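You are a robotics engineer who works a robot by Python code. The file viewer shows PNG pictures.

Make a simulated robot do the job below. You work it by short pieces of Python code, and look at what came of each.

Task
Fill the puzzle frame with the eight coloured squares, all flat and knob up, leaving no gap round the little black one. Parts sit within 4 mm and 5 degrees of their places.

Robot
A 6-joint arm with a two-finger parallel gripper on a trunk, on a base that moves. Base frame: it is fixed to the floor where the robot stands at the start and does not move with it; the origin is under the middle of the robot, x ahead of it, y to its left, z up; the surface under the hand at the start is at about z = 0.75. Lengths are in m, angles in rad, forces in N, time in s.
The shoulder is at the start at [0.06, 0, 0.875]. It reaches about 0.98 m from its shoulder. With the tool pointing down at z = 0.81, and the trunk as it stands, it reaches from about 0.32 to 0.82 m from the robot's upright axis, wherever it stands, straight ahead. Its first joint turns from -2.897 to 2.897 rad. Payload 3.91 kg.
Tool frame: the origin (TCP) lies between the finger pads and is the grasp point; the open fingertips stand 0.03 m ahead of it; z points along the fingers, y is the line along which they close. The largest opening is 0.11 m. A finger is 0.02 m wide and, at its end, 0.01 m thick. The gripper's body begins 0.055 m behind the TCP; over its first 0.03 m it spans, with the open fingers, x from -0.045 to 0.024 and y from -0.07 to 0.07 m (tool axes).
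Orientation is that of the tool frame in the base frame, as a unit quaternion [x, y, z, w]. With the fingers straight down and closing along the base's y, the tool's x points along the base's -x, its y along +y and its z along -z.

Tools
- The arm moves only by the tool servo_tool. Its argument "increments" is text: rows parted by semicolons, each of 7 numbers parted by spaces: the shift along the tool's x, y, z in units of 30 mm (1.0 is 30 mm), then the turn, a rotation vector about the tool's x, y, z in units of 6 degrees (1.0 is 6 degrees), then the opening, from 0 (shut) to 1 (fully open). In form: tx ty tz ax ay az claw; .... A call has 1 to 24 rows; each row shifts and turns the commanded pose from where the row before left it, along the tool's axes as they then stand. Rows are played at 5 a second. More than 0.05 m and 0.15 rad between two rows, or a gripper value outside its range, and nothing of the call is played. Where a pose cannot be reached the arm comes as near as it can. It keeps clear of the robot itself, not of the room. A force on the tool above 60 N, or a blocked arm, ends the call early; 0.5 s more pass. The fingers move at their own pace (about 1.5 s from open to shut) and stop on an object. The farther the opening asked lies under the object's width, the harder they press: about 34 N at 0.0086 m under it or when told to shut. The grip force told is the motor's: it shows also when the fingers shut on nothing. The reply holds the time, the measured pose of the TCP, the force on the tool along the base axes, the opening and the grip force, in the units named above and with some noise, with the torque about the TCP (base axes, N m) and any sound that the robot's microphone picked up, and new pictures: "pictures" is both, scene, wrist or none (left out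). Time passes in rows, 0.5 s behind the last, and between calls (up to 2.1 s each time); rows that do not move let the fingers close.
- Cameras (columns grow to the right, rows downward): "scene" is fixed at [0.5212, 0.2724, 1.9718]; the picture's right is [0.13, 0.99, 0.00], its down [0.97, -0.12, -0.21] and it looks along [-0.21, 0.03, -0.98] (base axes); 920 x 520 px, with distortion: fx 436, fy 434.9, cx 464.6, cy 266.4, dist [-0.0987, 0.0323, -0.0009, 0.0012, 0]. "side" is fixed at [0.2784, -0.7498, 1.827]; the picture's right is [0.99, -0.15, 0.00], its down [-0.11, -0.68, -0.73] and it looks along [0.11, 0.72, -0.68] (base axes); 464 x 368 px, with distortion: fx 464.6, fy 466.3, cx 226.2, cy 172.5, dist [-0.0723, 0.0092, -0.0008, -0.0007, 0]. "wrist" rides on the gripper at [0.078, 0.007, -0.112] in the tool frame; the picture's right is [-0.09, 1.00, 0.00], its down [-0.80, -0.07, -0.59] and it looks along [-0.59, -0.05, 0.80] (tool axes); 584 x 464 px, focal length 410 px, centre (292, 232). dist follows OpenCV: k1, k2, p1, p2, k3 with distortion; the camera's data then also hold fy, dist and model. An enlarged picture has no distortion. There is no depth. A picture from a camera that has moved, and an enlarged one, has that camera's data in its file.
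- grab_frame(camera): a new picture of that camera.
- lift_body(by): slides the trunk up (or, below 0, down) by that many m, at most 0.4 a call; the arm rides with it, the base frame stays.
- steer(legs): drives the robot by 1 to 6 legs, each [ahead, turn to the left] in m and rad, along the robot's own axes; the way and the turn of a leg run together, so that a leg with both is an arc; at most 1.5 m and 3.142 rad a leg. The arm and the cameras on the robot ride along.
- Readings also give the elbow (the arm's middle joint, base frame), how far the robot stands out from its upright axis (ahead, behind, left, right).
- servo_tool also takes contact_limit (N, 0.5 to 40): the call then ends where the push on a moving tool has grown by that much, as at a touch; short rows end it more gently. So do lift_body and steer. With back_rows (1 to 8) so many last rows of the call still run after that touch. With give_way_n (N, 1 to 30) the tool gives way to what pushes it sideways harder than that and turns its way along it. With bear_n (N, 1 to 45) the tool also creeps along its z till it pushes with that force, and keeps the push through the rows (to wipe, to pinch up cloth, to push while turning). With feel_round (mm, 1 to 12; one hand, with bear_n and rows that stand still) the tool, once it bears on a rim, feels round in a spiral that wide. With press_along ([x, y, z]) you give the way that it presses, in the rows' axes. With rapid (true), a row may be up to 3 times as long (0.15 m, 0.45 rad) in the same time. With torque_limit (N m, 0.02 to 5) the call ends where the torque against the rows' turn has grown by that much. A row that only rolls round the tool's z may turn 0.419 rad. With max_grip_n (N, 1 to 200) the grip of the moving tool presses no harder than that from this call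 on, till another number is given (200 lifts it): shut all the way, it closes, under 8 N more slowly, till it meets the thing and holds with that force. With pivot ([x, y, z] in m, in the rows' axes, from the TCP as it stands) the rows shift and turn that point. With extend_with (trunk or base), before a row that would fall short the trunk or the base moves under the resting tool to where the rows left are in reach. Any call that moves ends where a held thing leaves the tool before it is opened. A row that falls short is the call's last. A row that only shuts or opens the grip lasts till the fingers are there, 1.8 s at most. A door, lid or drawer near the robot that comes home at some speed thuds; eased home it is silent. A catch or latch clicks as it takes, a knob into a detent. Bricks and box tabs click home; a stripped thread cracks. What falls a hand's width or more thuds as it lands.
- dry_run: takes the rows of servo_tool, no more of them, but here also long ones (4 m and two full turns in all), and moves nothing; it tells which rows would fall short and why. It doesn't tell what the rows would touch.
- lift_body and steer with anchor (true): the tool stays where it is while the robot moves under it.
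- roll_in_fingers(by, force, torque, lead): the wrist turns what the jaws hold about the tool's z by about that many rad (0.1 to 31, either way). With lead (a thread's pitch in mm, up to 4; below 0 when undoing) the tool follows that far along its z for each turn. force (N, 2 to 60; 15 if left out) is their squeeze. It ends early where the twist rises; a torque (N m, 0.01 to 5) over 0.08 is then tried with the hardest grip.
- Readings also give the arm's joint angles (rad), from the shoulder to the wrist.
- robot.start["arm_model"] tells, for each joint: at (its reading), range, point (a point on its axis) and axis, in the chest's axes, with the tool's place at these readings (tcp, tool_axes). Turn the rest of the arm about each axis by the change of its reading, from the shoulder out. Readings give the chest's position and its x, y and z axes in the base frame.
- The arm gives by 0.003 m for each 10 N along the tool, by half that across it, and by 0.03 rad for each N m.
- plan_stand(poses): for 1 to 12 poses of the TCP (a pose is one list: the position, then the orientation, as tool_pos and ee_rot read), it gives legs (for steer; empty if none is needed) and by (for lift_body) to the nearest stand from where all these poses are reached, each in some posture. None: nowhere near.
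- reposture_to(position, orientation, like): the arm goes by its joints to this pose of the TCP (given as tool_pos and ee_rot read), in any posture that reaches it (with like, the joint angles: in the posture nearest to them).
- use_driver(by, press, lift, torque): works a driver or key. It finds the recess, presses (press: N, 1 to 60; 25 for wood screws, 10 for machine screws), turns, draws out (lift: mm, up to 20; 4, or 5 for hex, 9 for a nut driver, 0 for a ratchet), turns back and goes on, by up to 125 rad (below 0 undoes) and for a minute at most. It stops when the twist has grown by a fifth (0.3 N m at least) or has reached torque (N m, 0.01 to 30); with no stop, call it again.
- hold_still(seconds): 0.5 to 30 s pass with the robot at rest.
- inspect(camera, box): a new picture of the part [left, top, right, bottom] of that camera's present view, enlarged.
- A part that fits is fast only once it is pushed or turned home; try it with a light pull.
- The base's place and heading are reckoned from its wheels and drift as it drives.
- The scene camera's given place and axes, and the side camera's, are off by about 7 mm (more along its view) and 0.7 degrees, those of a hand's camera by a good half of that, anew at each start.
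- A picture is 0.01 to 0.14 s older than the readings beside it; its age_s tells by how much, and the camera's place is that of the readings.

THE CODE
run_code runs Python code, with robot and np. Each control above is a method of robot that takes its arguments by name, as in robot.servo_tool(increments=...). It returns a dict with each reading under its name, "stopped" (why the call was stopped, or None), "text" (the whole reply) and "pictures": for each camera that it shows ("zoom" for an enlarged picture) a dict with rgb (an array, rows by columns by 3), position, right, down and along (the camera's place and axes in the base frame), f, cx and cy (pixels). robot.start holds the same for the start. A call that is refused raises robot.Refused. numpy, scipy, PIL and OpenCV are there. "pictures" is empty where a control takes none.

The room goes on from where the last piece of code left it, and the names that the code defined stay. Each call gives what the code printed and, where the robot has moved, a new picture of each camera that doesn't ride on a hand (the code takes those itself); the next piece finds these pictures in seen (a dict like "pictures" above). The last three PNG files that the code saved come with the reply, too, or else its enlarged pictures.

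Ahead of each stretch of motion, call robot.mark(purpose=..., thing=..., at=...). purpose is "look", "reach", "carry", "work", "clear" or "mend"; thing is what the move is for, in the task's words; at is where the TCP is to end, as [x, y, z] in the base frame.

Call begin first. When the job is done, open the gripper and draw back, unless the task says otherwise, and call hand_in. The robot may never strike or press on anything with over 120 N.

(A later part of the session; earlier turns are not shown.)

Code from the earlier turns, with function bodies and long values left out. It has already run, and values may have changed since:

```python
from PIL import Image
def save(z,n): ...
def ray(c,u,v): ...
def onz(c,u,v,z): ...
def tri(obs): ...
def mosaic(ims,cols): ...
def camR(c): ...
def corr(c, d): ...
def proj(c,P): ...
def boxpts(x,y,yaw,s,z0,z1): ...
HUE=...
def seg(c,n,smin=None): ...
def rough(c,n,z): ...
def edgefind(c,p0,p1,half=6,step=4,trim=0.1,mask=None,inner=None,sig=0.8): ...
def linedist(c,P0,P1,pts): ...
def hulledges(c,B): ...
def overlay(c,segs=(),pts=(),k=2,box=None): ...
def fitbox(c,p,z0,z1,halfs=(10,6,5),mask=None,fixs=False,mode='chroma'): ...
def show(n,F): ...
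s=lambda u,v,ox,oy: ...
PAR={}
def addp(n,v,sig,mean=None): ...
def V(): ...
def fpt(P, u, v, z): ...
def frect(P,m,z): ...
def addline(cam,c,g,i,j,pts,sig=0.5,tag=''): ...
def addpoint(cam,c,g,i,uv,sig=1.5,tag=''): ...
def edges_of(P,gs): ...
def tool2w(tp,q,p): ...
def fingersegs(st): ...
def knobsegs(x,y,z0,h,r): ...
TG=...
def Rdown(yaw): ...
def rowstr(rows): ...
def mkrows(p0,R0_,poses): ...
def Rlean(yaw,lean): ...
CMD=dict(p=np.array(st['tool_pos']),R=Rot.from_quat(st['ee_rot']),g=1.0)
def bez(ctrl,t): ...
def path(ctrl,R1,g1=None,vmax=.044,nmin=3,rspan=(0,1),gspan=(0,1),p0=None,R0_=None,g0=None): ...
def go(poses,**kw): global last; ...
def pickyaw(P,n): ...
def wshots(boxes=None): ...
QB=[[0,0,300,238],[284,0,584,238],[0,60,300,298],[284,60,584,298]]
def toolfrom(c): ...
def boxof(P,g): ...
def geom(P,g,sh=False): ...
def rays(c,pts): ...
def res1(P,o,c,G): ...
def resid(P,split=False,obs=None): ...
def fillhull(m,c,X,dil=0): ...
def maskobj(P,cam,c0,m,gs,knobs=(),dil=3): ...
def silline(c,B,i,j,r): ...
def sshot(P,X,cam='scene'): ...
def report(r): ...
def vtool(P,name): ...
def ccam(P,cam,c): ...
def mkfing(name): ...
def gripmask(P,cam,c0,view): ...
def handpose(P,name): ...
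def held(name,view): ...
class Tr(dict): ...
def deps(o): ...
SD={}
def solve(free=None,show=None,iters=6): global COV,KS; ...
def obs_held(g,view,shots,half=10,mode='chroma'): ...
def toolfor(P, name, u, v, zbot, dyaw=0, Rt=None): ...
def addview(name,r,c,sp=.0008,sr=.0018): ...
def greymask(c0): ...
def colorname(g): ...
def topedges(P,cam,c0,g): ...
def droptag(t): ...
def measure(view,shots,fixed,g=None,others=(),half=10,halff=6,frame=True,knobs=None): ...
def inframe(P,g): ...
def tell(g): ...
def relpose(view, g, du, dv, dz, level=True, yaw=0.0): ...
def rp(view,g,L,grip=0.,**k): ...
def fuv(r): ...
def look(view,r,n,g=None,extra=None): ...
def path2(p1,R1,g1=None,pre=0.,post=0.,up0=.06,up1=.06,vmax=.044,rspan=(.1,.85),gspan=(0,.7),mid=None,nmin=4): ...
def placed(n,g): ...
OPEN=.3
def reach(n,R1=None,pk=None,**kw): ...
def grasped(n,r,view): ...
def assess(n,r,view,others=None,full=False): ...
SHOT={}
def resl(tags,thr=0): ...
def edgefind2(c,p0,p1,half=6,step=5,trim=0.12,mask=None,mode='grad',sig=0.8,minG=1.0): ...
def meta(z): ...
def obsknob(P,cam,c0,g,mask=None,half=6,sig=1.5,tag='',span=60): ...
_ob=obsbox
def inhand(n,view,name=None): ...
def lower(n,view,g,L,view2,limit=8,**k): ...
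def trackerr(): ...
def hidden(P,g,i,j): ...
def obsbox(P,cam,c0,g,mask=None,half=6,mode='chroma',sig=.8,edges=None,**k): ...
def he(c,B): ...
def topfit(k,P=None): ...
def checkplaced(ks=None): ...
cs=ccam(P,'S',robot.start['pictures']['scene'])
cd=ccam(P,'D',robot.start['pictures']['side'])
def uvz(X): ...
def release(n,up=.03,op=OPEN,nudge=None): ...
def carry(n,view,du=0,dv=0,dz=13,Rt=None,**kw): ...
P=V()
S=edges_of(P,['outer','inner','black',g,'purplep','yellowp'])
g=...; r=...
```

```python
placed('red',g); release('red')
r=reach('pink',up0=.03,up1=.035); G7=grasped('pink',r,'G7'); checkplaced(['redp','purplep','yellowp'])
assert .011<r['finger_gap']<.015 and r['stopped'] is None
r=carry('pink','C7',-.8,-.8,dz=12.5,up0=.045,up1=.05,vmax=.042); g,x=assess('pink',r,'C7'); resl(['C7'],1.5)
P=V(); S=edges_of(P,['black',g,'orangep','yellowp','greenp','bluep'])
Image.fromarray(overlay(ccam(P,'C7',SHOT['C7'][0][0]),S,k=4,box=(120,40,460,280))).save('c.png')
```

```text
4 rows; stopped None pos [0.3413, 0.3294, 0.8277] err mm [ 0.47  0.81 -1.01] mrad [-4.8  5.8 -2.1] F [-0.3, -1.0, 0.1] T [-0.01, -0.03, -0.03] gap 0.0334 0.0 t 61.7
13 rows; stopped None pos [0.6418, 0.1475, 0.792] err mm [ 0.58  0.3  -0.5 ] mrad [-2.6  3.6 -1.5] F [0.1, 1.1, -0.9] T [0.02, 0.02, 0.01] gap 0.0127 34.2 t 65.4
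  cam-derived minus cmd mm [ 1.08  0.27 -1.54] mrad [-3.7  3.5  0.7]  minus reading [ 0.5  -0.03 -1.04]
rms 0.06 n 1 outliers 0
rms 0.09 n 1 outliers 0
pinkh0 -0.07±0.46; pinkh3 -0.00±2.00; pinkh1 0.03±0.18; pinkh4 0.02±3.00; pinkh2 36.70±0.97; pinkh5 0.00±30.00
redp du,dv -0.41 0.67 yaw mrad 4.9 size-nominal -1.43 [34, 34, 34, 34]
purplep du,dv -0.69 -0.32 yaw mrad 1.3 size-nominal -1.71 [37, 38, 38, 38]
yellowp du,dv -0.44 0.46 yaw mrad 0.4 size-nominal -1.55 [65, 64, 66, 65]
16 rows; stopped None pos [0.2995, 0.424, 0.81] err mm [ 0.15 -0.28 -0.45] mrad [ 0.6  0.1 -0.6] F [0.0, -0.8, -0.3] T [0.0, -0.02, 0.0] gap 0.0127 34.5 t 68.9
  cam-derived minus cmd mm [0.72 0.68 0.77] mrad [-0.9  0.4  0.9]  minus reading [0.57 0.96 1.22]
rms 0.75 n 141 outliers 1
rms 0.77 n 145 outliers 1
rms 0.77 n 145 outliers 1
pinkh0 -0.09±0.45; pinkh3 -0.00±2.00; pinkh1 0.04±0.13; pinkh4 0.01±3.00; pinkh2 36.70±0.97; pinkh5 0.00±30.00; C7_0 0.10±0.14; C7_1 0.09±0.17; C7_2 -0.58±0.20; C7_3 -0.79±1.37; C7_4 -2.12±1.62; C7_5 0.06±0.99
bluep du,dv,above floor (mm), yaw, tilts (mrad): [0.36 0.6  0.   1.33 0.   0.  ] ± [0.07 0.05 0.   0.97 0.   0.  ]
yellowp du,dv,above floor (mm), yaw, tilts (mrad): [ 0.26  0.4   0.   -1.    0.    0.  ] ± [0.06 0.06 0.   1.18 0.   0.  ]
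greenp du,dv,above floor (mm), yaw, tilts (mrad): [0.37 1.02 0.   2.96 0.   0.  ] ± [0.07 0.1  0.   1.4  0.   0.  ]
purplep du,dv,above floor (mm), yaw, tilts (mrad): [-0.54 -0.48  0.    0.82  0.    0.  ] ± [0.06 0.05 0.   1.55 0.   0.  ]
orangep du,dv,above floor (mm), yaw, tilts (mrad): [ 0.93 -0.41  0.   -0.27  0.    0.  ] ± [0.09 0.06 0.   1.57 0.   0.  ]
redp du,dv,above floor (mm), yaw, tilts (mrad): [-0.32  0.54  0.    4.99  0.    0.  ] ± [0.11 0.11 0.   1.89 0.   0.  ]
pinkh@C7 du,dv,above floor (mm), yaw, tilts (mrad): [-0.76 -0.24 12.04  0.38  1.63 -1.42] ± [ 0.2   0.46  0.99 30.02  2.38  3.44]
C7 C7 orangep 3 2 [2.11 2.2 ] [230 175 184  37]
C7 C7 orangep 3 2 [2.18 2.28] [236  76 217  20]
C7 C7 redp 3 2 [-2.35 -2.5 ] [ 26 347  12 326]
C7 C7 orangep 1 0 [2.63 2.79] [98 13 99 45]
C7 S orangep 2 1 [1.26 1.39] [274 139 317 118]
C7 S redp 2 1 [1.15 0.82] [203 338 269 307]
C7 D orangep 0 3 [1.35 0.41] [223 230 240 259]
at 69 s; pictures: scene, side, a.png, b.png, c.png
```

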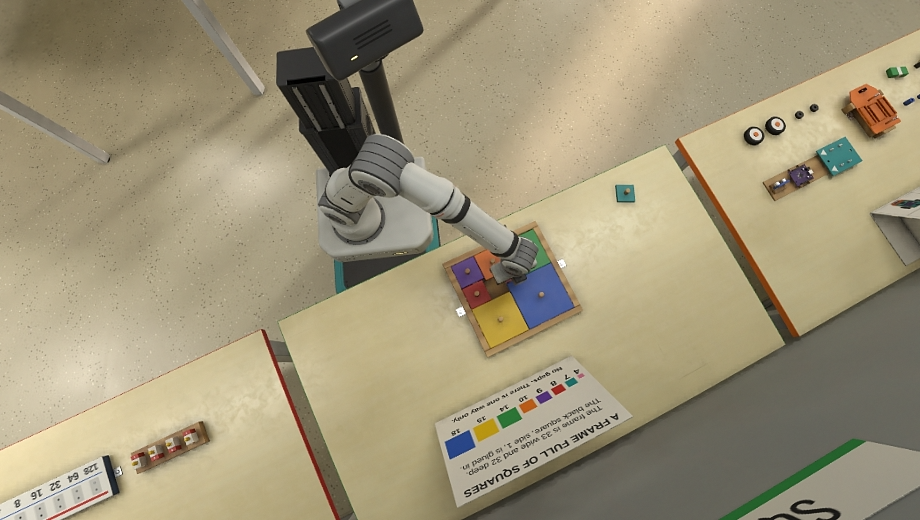

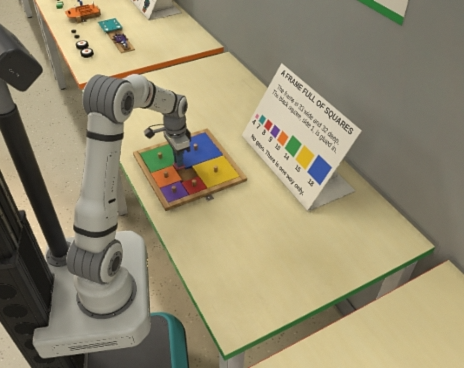

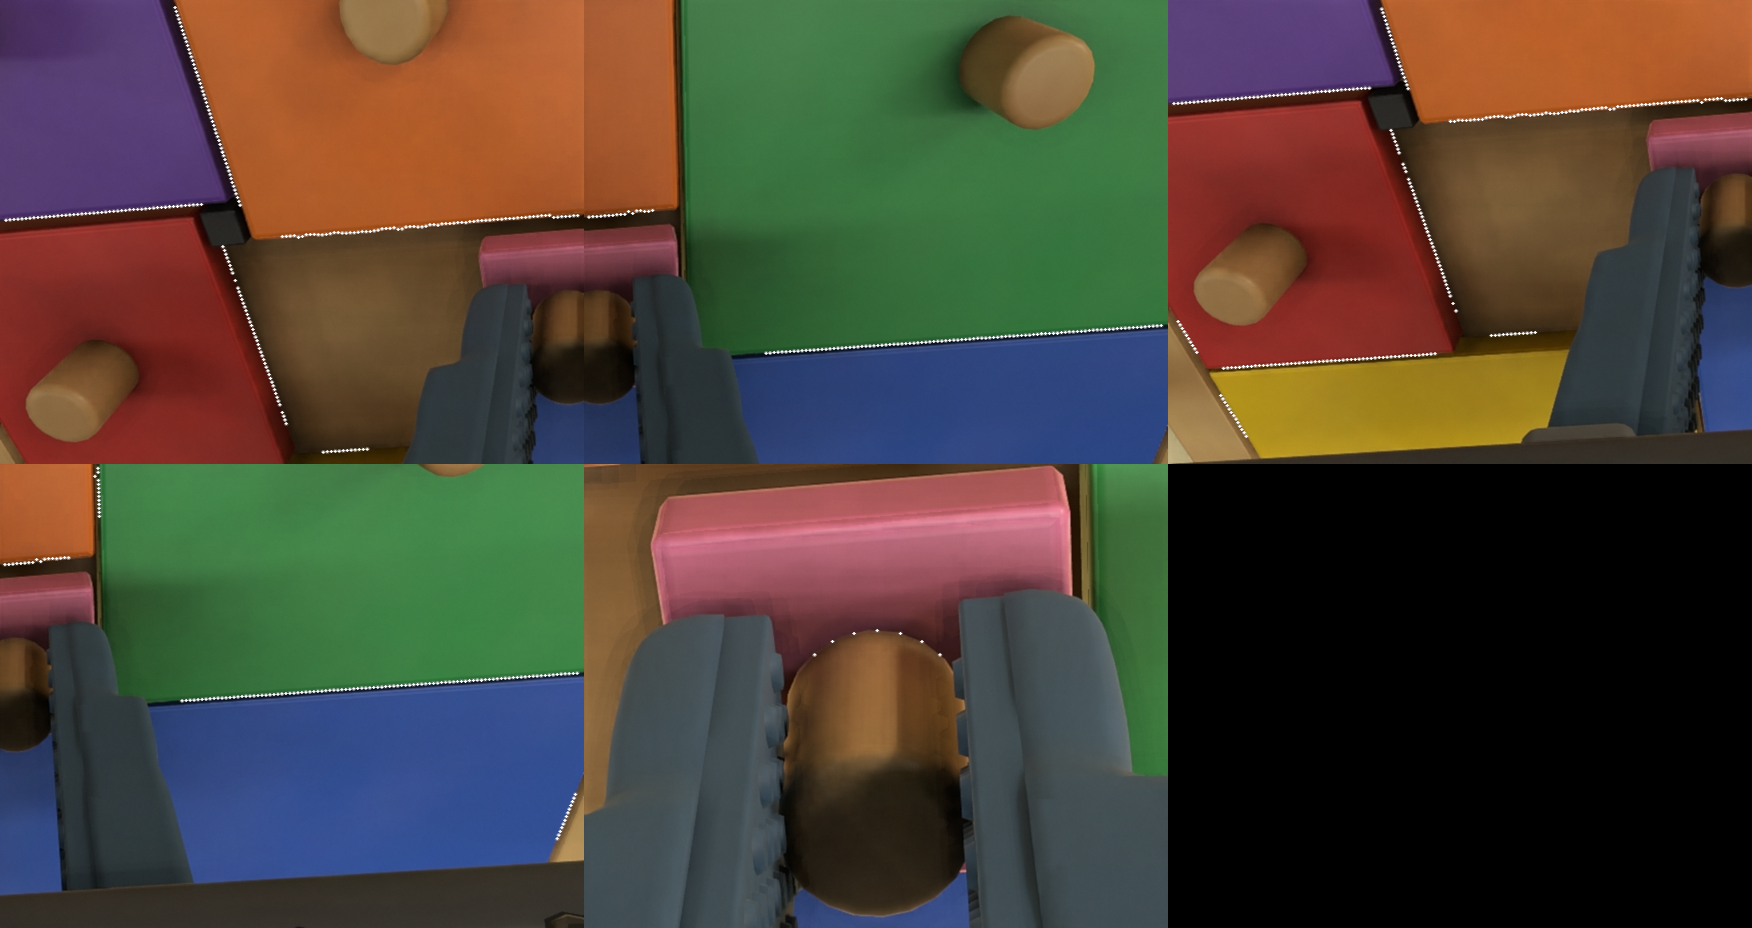

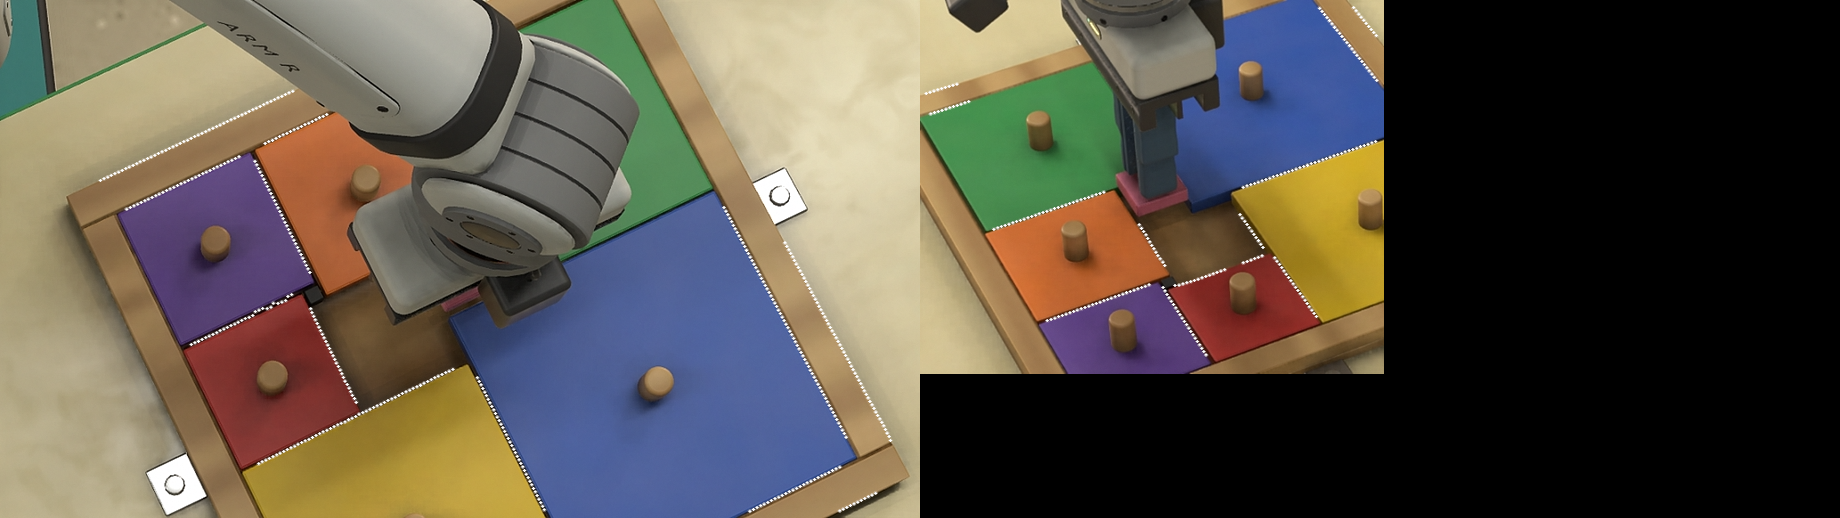

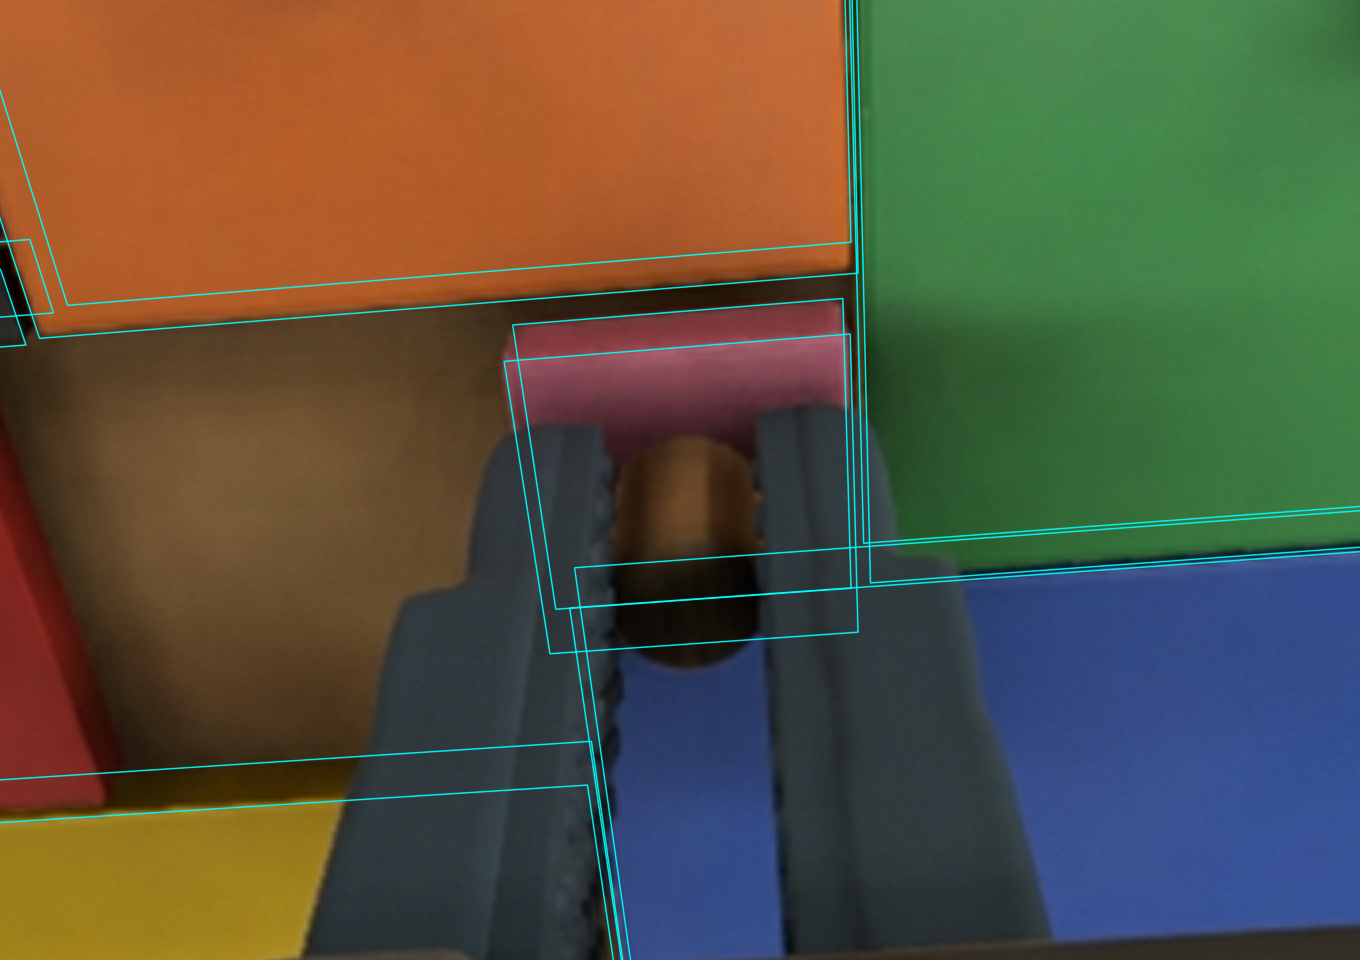

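```python
HUE['pink']=(158,182); HUE['teal']=(80,100)
P=V(); z=SHOT['C7'][0][5]; m=gripmask(P,'C7',z,'C7')
pt=_ob(P,'C7',z,g,m,10,'chroma',2.5,tag='C7k',minlen=15); z2=SHOT['C7'][1][1]
pt2=_ob(P,'D',z2,g,gripmask(P,'D',z2,'C7'),4,'chroma',.8,tag='C7k',minlen=12)
Image.fromarray(mosaic([overlay(z,pts=pt,k=1),overlay(z2,pts=pt2,k=4,box=(170,130,310,240))],2)).save('c.png')
solve(free=['pinkh','C7_'],show=['pinkh']); x=tell(g); resl(['C7k'])
```

```text
rms 0.82 n 26 outliers 0
pinkh0 0.07±0.19; pinkh3 -0.02±2.00; pinkh1 -0.00±0.10; pinkh4 0.42±2.98; pinkh2 36.41±0.40; pinkh5 2.90±10.06
pinkh@C7 du,dv,above floor (mm), yaw, tilts (mrad): [-0.87 -0.39 12.25  3.41  1.43 -1.36] ± [ 0.16  0.19  0.37 10.09  2.34  3.42]
C7k C7 pinkh@C7 3 2 [1.82 1.76] [ 73 127  70 110]
C7k C7 pinkh@C7 6 5 [0.48 0.26] [150  27 323  12]
C7k C7 pinkh@C7 1 0 [1.38 1.11] [487  74 488  94]
C7k D pinkh@C7 7 6 [0.5  0.22] [258 203 231 212]
C7k D pinkh@C7 6 5 [0.68 0.76] [213 210 202 194]
at 69 s; pictures: c.png
```

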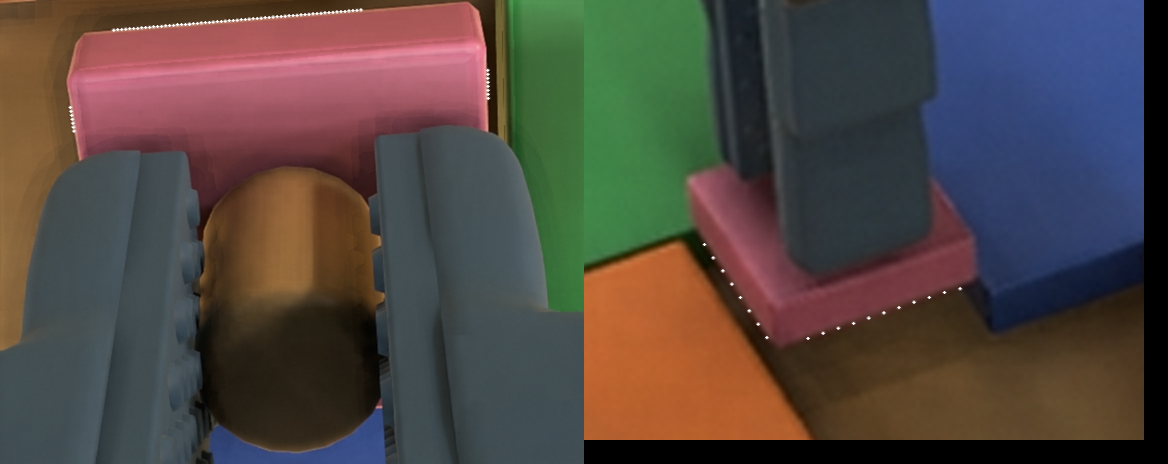

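```python
r,g,x=lower('pink','C7',g,[(-.8,-.4,10),(-.7,-.4,6.5),(-.4,-.35,3),(.2,-.3,1),(.5,-.3,-.2),(.5,-.3,-.7)],'L7',yaw=.002)
```

```text
6 rows; stopped None pos [0.2998, 0.4249, 0.7989] err mm [ 0.8  -0.7   1.41] mrad [0.6 0.1 0.8] F [0.3, -0.1, 0.9] T [0.0, 0.02, 0.03] gap 0.0127 34.0 t 70.3
  cam-derived minus cmd mm [0.78 0.25 0.63] mrad [-0.1 -0.8  3.7]  minus reading [-0.03  0.95 -0.78]
  force u,v,z -0.2 0.3 0.9
rms 0.77 n 183 outliers 1
rms 0.76 n 182 outliers 1
rms 0.76 n 184 outliers 1
pinkh0 0.06±0.17; pinkh3 -0.03±2.00; pinkh1 0.02±0.09; pinkh4 0.46±2.98; pinkh2 36.41±0.36; pinkh5 4.02±9.43; L7_0 0.56±0.17; L7_1 0.64±0.12; L7_2 -0.69±0.25; L7_3 -0.56±1.59; L7_4 -1.30±1.66; L7_5 -0.21±1.19
bluep du,dv,above floor (mm), yaw, tilts (mrad): [0.35 0.61 0.   1.12 0.   0.  ] ± [0.06 0.05 0.   0.92 0.   0.  ]
yellowp du,dv,above floor (mm), yaw, tilts (mrad): [ 0.28  0.39  0.   -0.58  0.    0.  ] ± [0.06 0.06 0.   1.13 0.   0.  ]
greenp du,dv,above floor (mm), yaw, tilts (mrad): [0.36 1.04 0.   2.85 0.   0.  ] ± [0.07 0.09 0.   1.35 0.   0.  ]
purplep du,dv,above floor (mm), yaw, tilts (mrad): [-0.54 -0.46  0.    0.49  0.    0.  ] ± [0.06 0.05 0.   1.46 0.   0.  ]
orangep du,dv,above floor (mm), yaw, tilts (mrad): [ 0.89 -0.45  0.   -0.91  0.    0.  ] ± [0.08 0.05 0.   1.46 0.   0.  ]
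redp du,dv,above floor (mm), yaw, tilts (mrad): [-0.31  0.49  0.    4.63  0.    0.  ] ± [0.09 0.09 0.   1.8  0.   0.  ]
pinkh@L7 du,dv,above floor (mm), yaw, tilts (mrad): [ 0.58  0.47 -0.08  4.91  0.95 -1.08] ± [0.15 0.23 0.44 9.51 2.54 3.42]
at 70 s; pictures: scene, side, a.png, b.png
```

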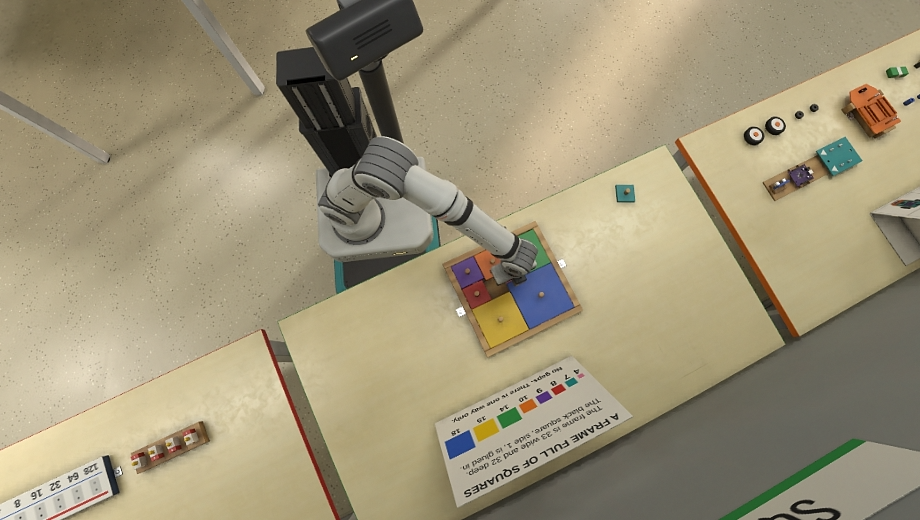

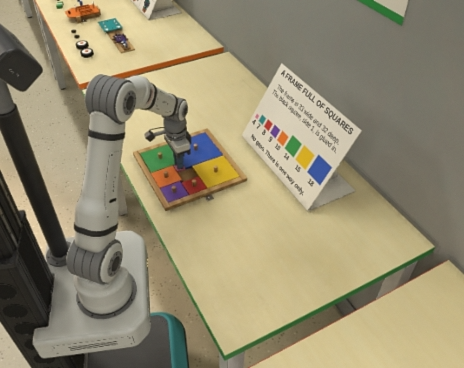

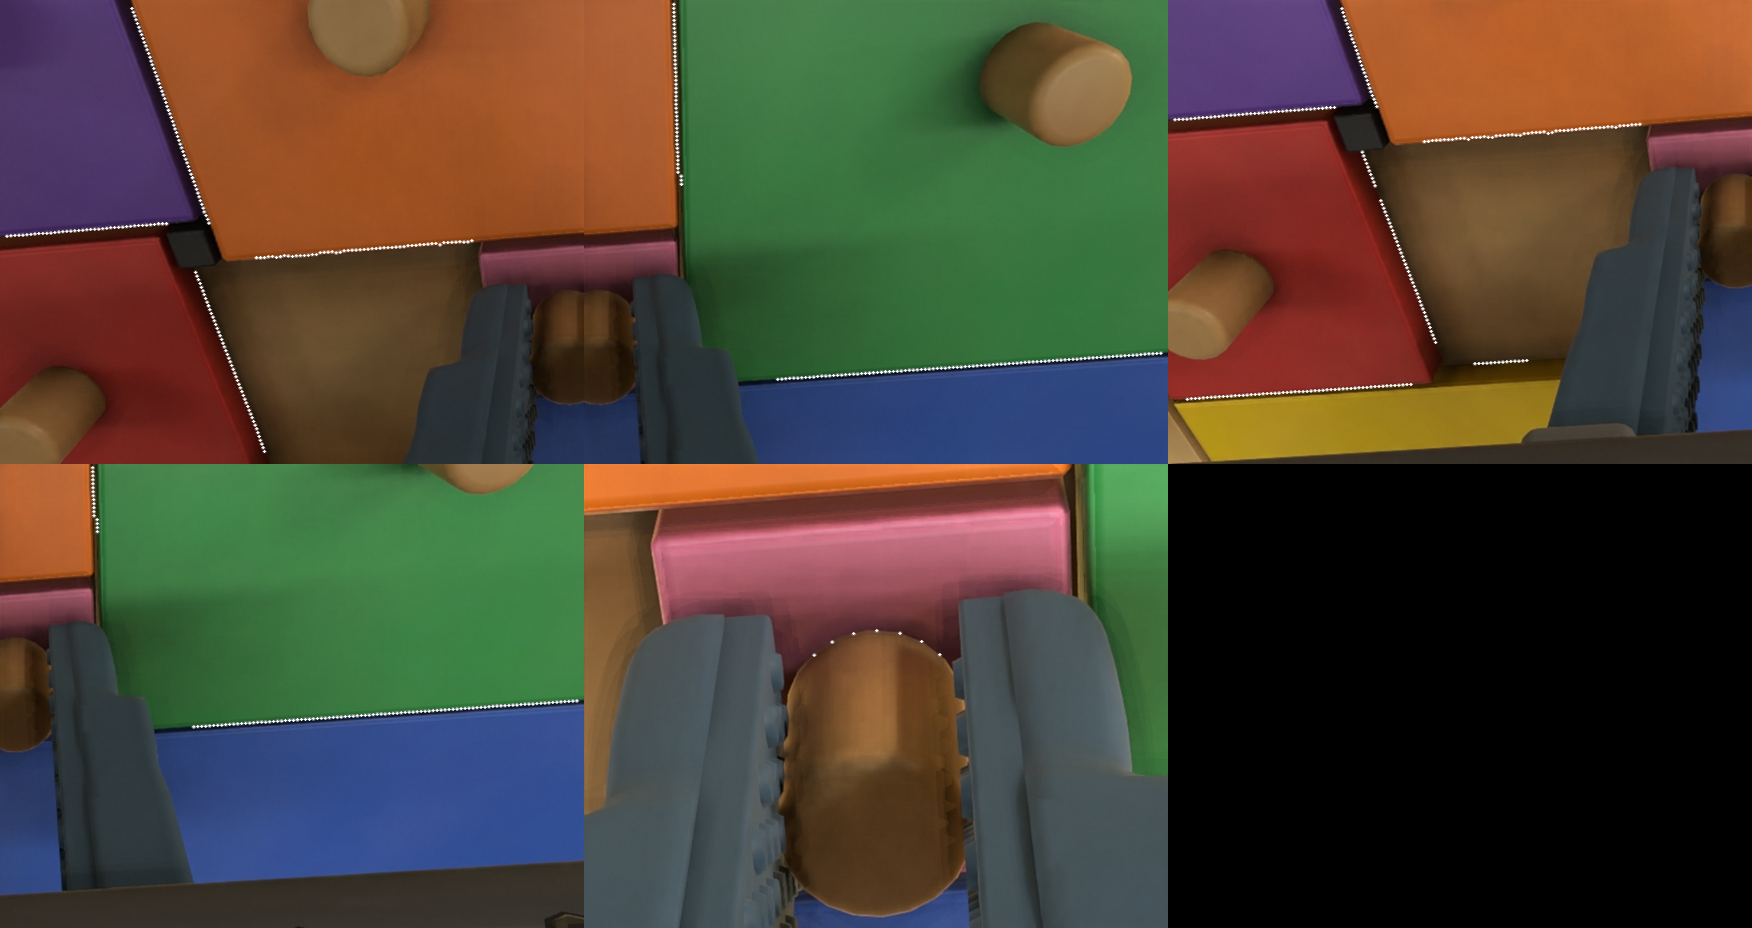

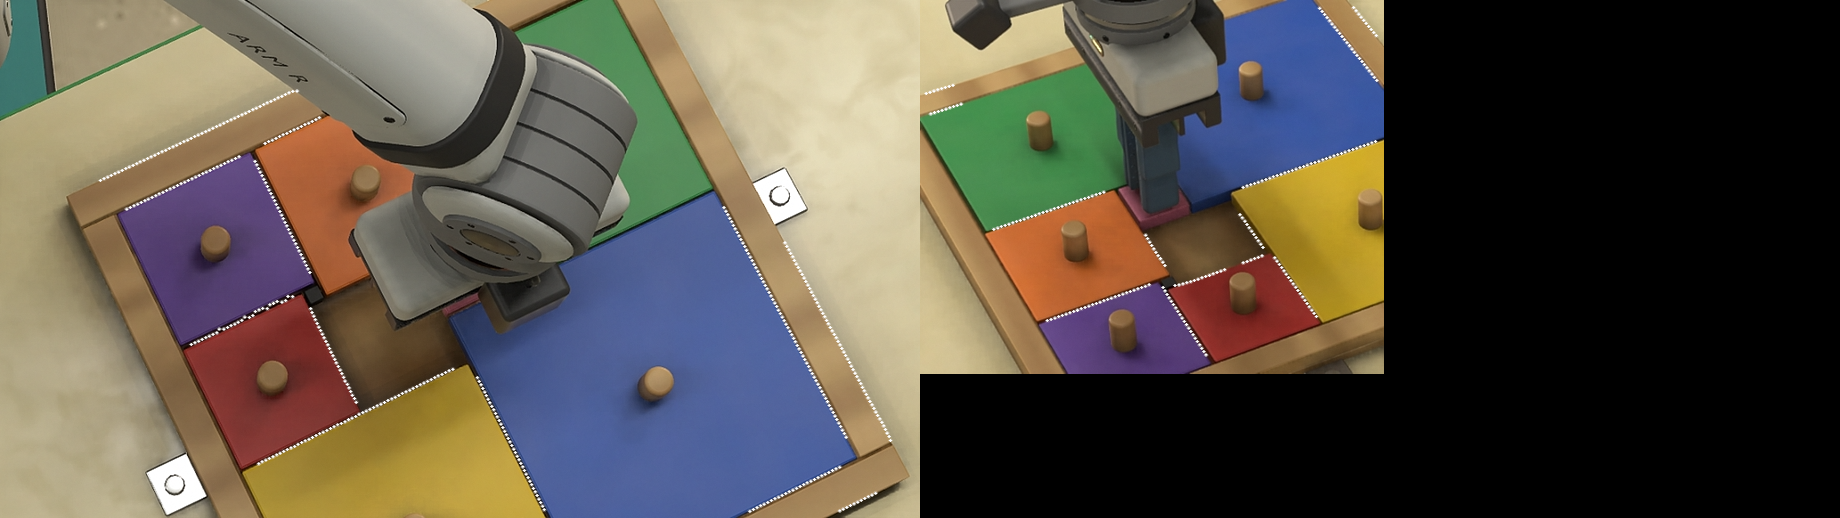

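```python
placed('pink',g); release('pink')
P=V(); LN=np.radians(20); yt=P['teala']+np.pi/2
Rl=Rlean(yt,LN); fw=np.array([np.cos(yt),np.sin(yt),0])
tip=np.array([P['tealx'],P['tealy'],.7589+.0034+.0028])+fw*.002; pkT=tip-Rl.apply([0,0,.03])
print(P['tealx'],P['tealy'],np.degrees(yt),SD['tealx'],SD['tealy'],pkT)
psT=path2(pkT,Rl,OPEN,post=.028,up0=.03,up1=.025,rspan=(.05,.85)); psT.append((pkT,Rl,0.))
print(len(psT),robot.dry_run(increments=rowstr(mkrows(CMD['p'],CMD['R'],psT)))['text'])
print(np.array([np.r_[p+R.apply([0,0,.03])] for p,R,_ in psT]).round(3))
```

```text
4 rows; stopped None pos [0.3002, 0.4254, 0.8276] err mm [ 1.2  -0.2   0.11] mrad [-1.  -2.2 -3.1] F [0.2, 0.1, 0.5] T [-0.02, -0.04, -0.01] gap 0.0335 0.1 t 72.0
0.08418166275052114 0.8156243326774465 83.85394398515025 0.0006973978444536371 0.0005605074231661006 [0.08329726 0.80741121 0.79329078]
16 every row is in reach
[[0.295 0.432 0.804]
 [0.283 0.455 0.809]
 [0.265 0.488 0.813]
 [0.247 0.523 0.815]
 [0.228 0.557 0.816]
 [0.209 0.592 0.816]
 [0.191 0.627 0.815]
 [0.172 0.661 0.815]
 [0.153 0.696 0.813]
 [0.134 0.73  0.811]
 [0.114 0.765 0.808]
 [0.096 0.796 0.803]
 [0.084 0.818 0.791]
 [0.084 0.818 0.772]
 [0.084 0.818 0.765]
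 [0.084 0.818 0.765]]
at 72 s; pictures: scene, side
```

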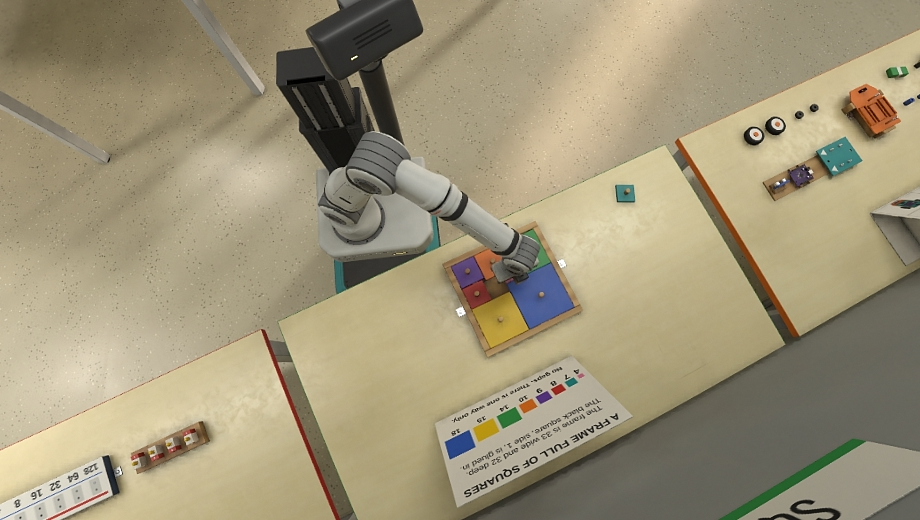

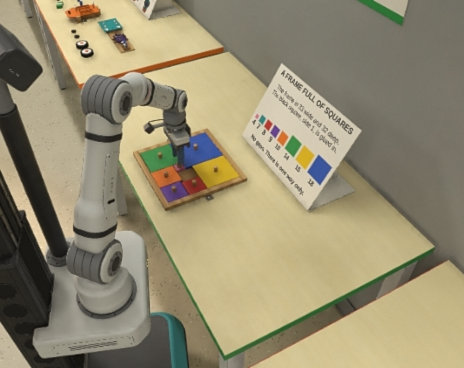

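```python
robot.mark(purpose='reach',thing='teal square',at=pkT.tolist())
r=go(path2(pkT+[0,0,.022],Rl,OPEN,post=.006,up0=.03,up1=.025,rspan=(.05,.9))); report(r); print(r['text'])
H8=wshots(QB); addview('H8',r,H8[0]); P=V()
for it in range(2):
    measure('H8',H8,[],None,others=['teal'],half=14 if it==0 else 7,frame=False); solve(free=['teal','H8_'],show=['teal','H8_'])
P=V(); Image.fromarray(overlay(ccam(P,'H8',H8[0]),edges_of(P,['teal'])+knobsegs(P['tealx'],P['tealy'],P['zt']+P['th'],.02,.007))).save('a.png')
tp,R=vtool(P,'H8'); print('tip',tp+R.apply([0,0,.03]),'top',P['zt']+P['th'])
checkplaced(['pinkp','redp','orangep'])
```

```text
14 rows; stopped None pos [0.0856, 0.8079, 0.8156] err mm [2.3  0.49 0.31] mrad [-1.6  3.3 -8.5] F [-1.0, 0.2, 0.9] T [0.01, -0.01, -0.01] gap 0.0335 0.1 t 75.3
  cam-derived minus cmd mm [1.97 2.23 1.55] mrad [-0.8  5.1 -6.5]  minus reading [-0.33  1.74  1.24]
clock: 75.3
tool_pos: [0.0856, 0.8079, 0.8156]
ee_rot: [-0.655, 0.736, 0.116, 0.128]
ft_force: [-1.0, 0.2, 0.9]
torque: [0.01, -0.01, -0.01]
finger_gap: 0.0335
gripper_force: 0.1
joint angles: [-1.546, 1.065, 0.0, 0.682, -0.03, 1.049, 0.101]
elbow: [0.0699, 0.3689, 1.0365]
joints allow a turn about the tool's z of: [2.793, -2.967]
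trunk travel left (down, up): [-0.3, 0.31]
robot x, y, heading: [-0.0021, -0.0018, -0.0]
stands out: [0.26, 0.26, 0.832, 0.263]
chest position: [0.0007, -0.0003, 0.8755]
chest axes: [[1.0, 0.0, 0.0], [0.0, 1.0, -0.0001], [0.0, 0.0001, 1.0]]
rms 0.45 n 14 outliers 0
tealx 84.31±0.18; tealy 815.64±0.15; teala -108.20±5.03; H8_0 -2.32±0.23; H8_1 -0.41±0.30; H8_2 -0.06±0.33; H8_3 0.01±1.75; H8_4 0.66±1.77; H8_5 0.13±1.77
rms 0.43 n 16 outliers 0
tealx 84.32±0.18; tealy 815.64±0.15; teala -107.09±4.85; H8_0 -2.37±0.23; H8_1 -0.41±0.29; H8_2 -0.05±0.31; H8_3 -0.04±1.74; H8_4 0.60±1.76; H8_5 0.09±1.77
tip [0.08360587 0.81820335 0.78774452] top 0.759336506441141
pinkp du,dv 0.14 0.61 yaw mrad -3.3 size-nominal -1.36 [17, 17, 17, 17]
redp du,dv -0.42 0.67 yaw mrad 4.8 size-nominal -1.44 [34, 34, 34, 34]
orangep du,dv 0.4 -0.26 yaw mrad 0.9 size-nominal -1.49 [41, 41, 42, 42]
at 75 s; pictures: scene, side, a.png, b.png
```

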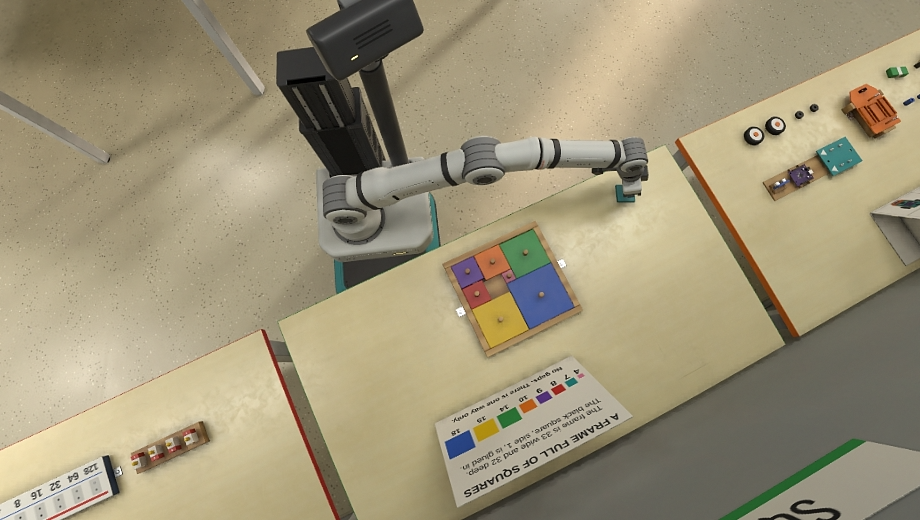

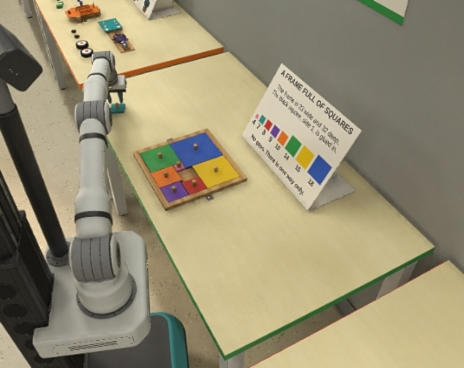

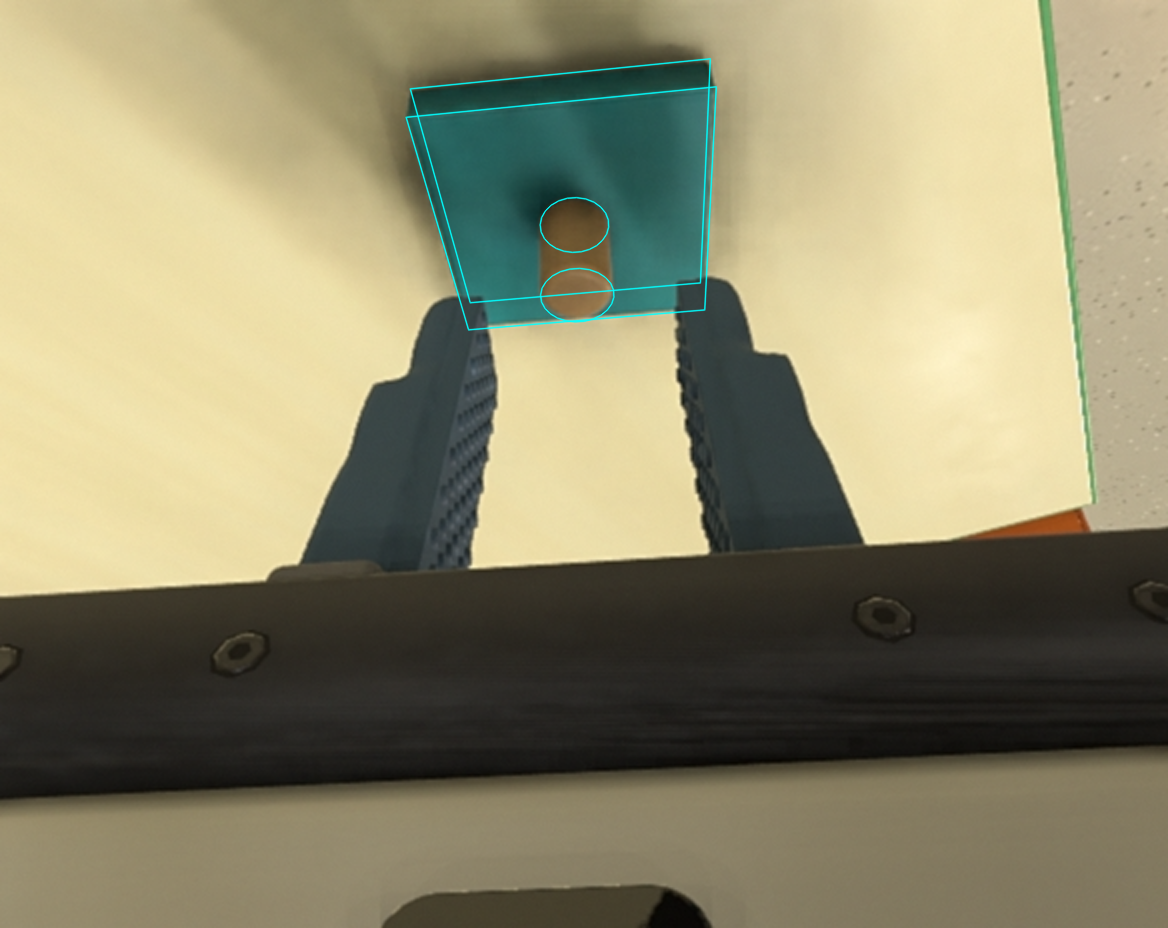

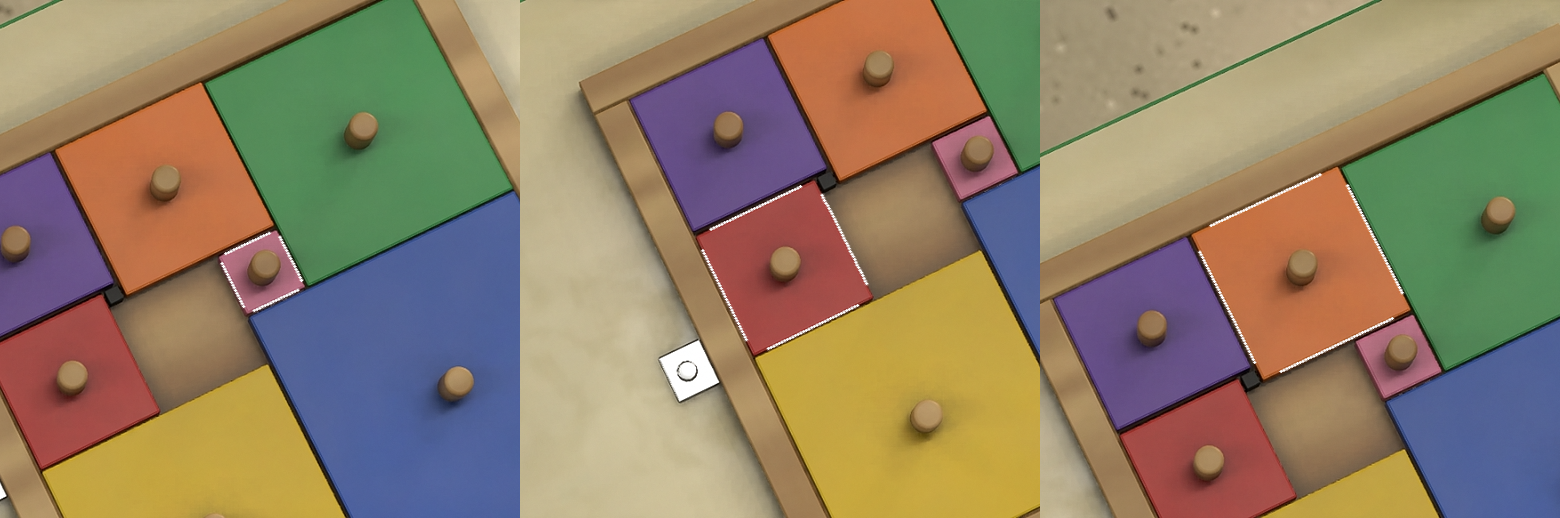

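```python
tip=np.array([P['tealx'],P['tealy'],.7655])+fw*.0018; tgt=CMD['p']+tip-(tp+R.apply([0,0,.03]))
robot.mark(purpose='reach',thing='teal square',at=tgt.tolist())
ps=path([tgt],CMD['R'],vmax=.012); ps.append((tgt,CMD['R'],0.)); r=go(ps); report(r)
G8=grasped('teal',r,'G8'); resl(['G8'])
P=V(); h,Rh=toolfor(P,'tealh',.092,.108,.77,Rt=Rlean(P['fa'],LN)); print(h,Rh.apply([0,0,1]),(Rh*Rlean(P['fa'],LN).inv()).as_rotvec())
ps=path2(h,Rh,pre=.012,post=.012,up0=.06,up1=.06,vmax=.042)
print(len(ps),robot.dry_run(increments=rowstr(mkrows(CMD['p'],CMD['R'],ps)))['text'])
q,Rq=handpose(P,'tealh'); print(np.array([np.r_[p+R.apply(q)-[0,0,.004],np.arccos(abs((R*Rq).apply([0,0,1])[2]))] for p,R,_ in ps]).round(3))
```

```text
4 rows; stopped None pos [0.086, 0.809, 0.7935] err mm [1.8  2.37 0.45] mrad [-0.1  5.4  3.4] F [0.7, 0.6, -0.3] T [0.01, 0.01, 0.0] gap 0.0124 34.0 t 76.9
  cam-derived minus cmd mm [2.38 1.36 1.05] mrad [0.5 4.5 1.9]  minus reading [ 0.59 -1.    0.6 ]
rms 0.33 n 5 outliers 0
rms 0.13 n 5 outliers 0
tealh0 5.98±0.20; tealh3 0.00±2.00; tealh1 -0.18±0.11; tealh4 0.12±2.96; tealh2 39.62±0.41; tealh5 0.59±7.76
G8 G8 tealh@G8 0 3 [-0.32 -0.1 ] [425 296 401 221]
G8 G8 tealh@G8 2 1 [-0.15 -0.24] [162 194 154 277]
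G8 G8 tealh@G8 0 3 [-0.3  -0.03] [426 183 401 105]
G8 G8 tealh@G8 2 1 [ 0.   -0.24] [162  77 154 161]
G8 G8 tealh@G8 knob None [-0.08 -0.43  0.12 -0.1  -0.28  0.14  0.44] [348 128 329 118]
[0.31785738 0.38498163 0.81367076] [ 0.32189252  0.11491476 -0.93977647] [0.00439936 0.00179378 0.00170839]
16 every row is in reach
code41:9: RuntimeWarning: invalid value encountered in arccos
  q,Rq=handpose(P,'tealh'); print(np.array([np.r_[p+R.apply(q)-[0,0,.004],np.arccos(abs((R*Rq).apply([0,0,1])[2]))] for p,R,_ in ps]).round(3))
[[0.085 0.815 0.76  0.005]
 [0.093 0.8   0.78  0.005]
 [0.111 0.768 0.794 0.004]
 [0.131 0.734 0.802 0.004]
 [0.151 0.699 0.808 0.004]
 [0.171 0.664 0.812 0.003]
 [0.191 0.629 0.815 0.003]
 [0.211 0.593 0.817 0.002]
 [0.231 0.558 0.818 0.002]
 [0.251 0.522 0.818 0.001]
 [0.271 0.487 0.816 0.001]
 [0.29  0.451 0.813 0.   ]
 [0.308 0.419 0.806   nan]
 [0.322 0.394 0.794   nan]
 [0.325 0.388 0.777   nan]
 [0.325 0.388 0.77    nan]]
at 77 s; pictures: scene, side, a.png
```

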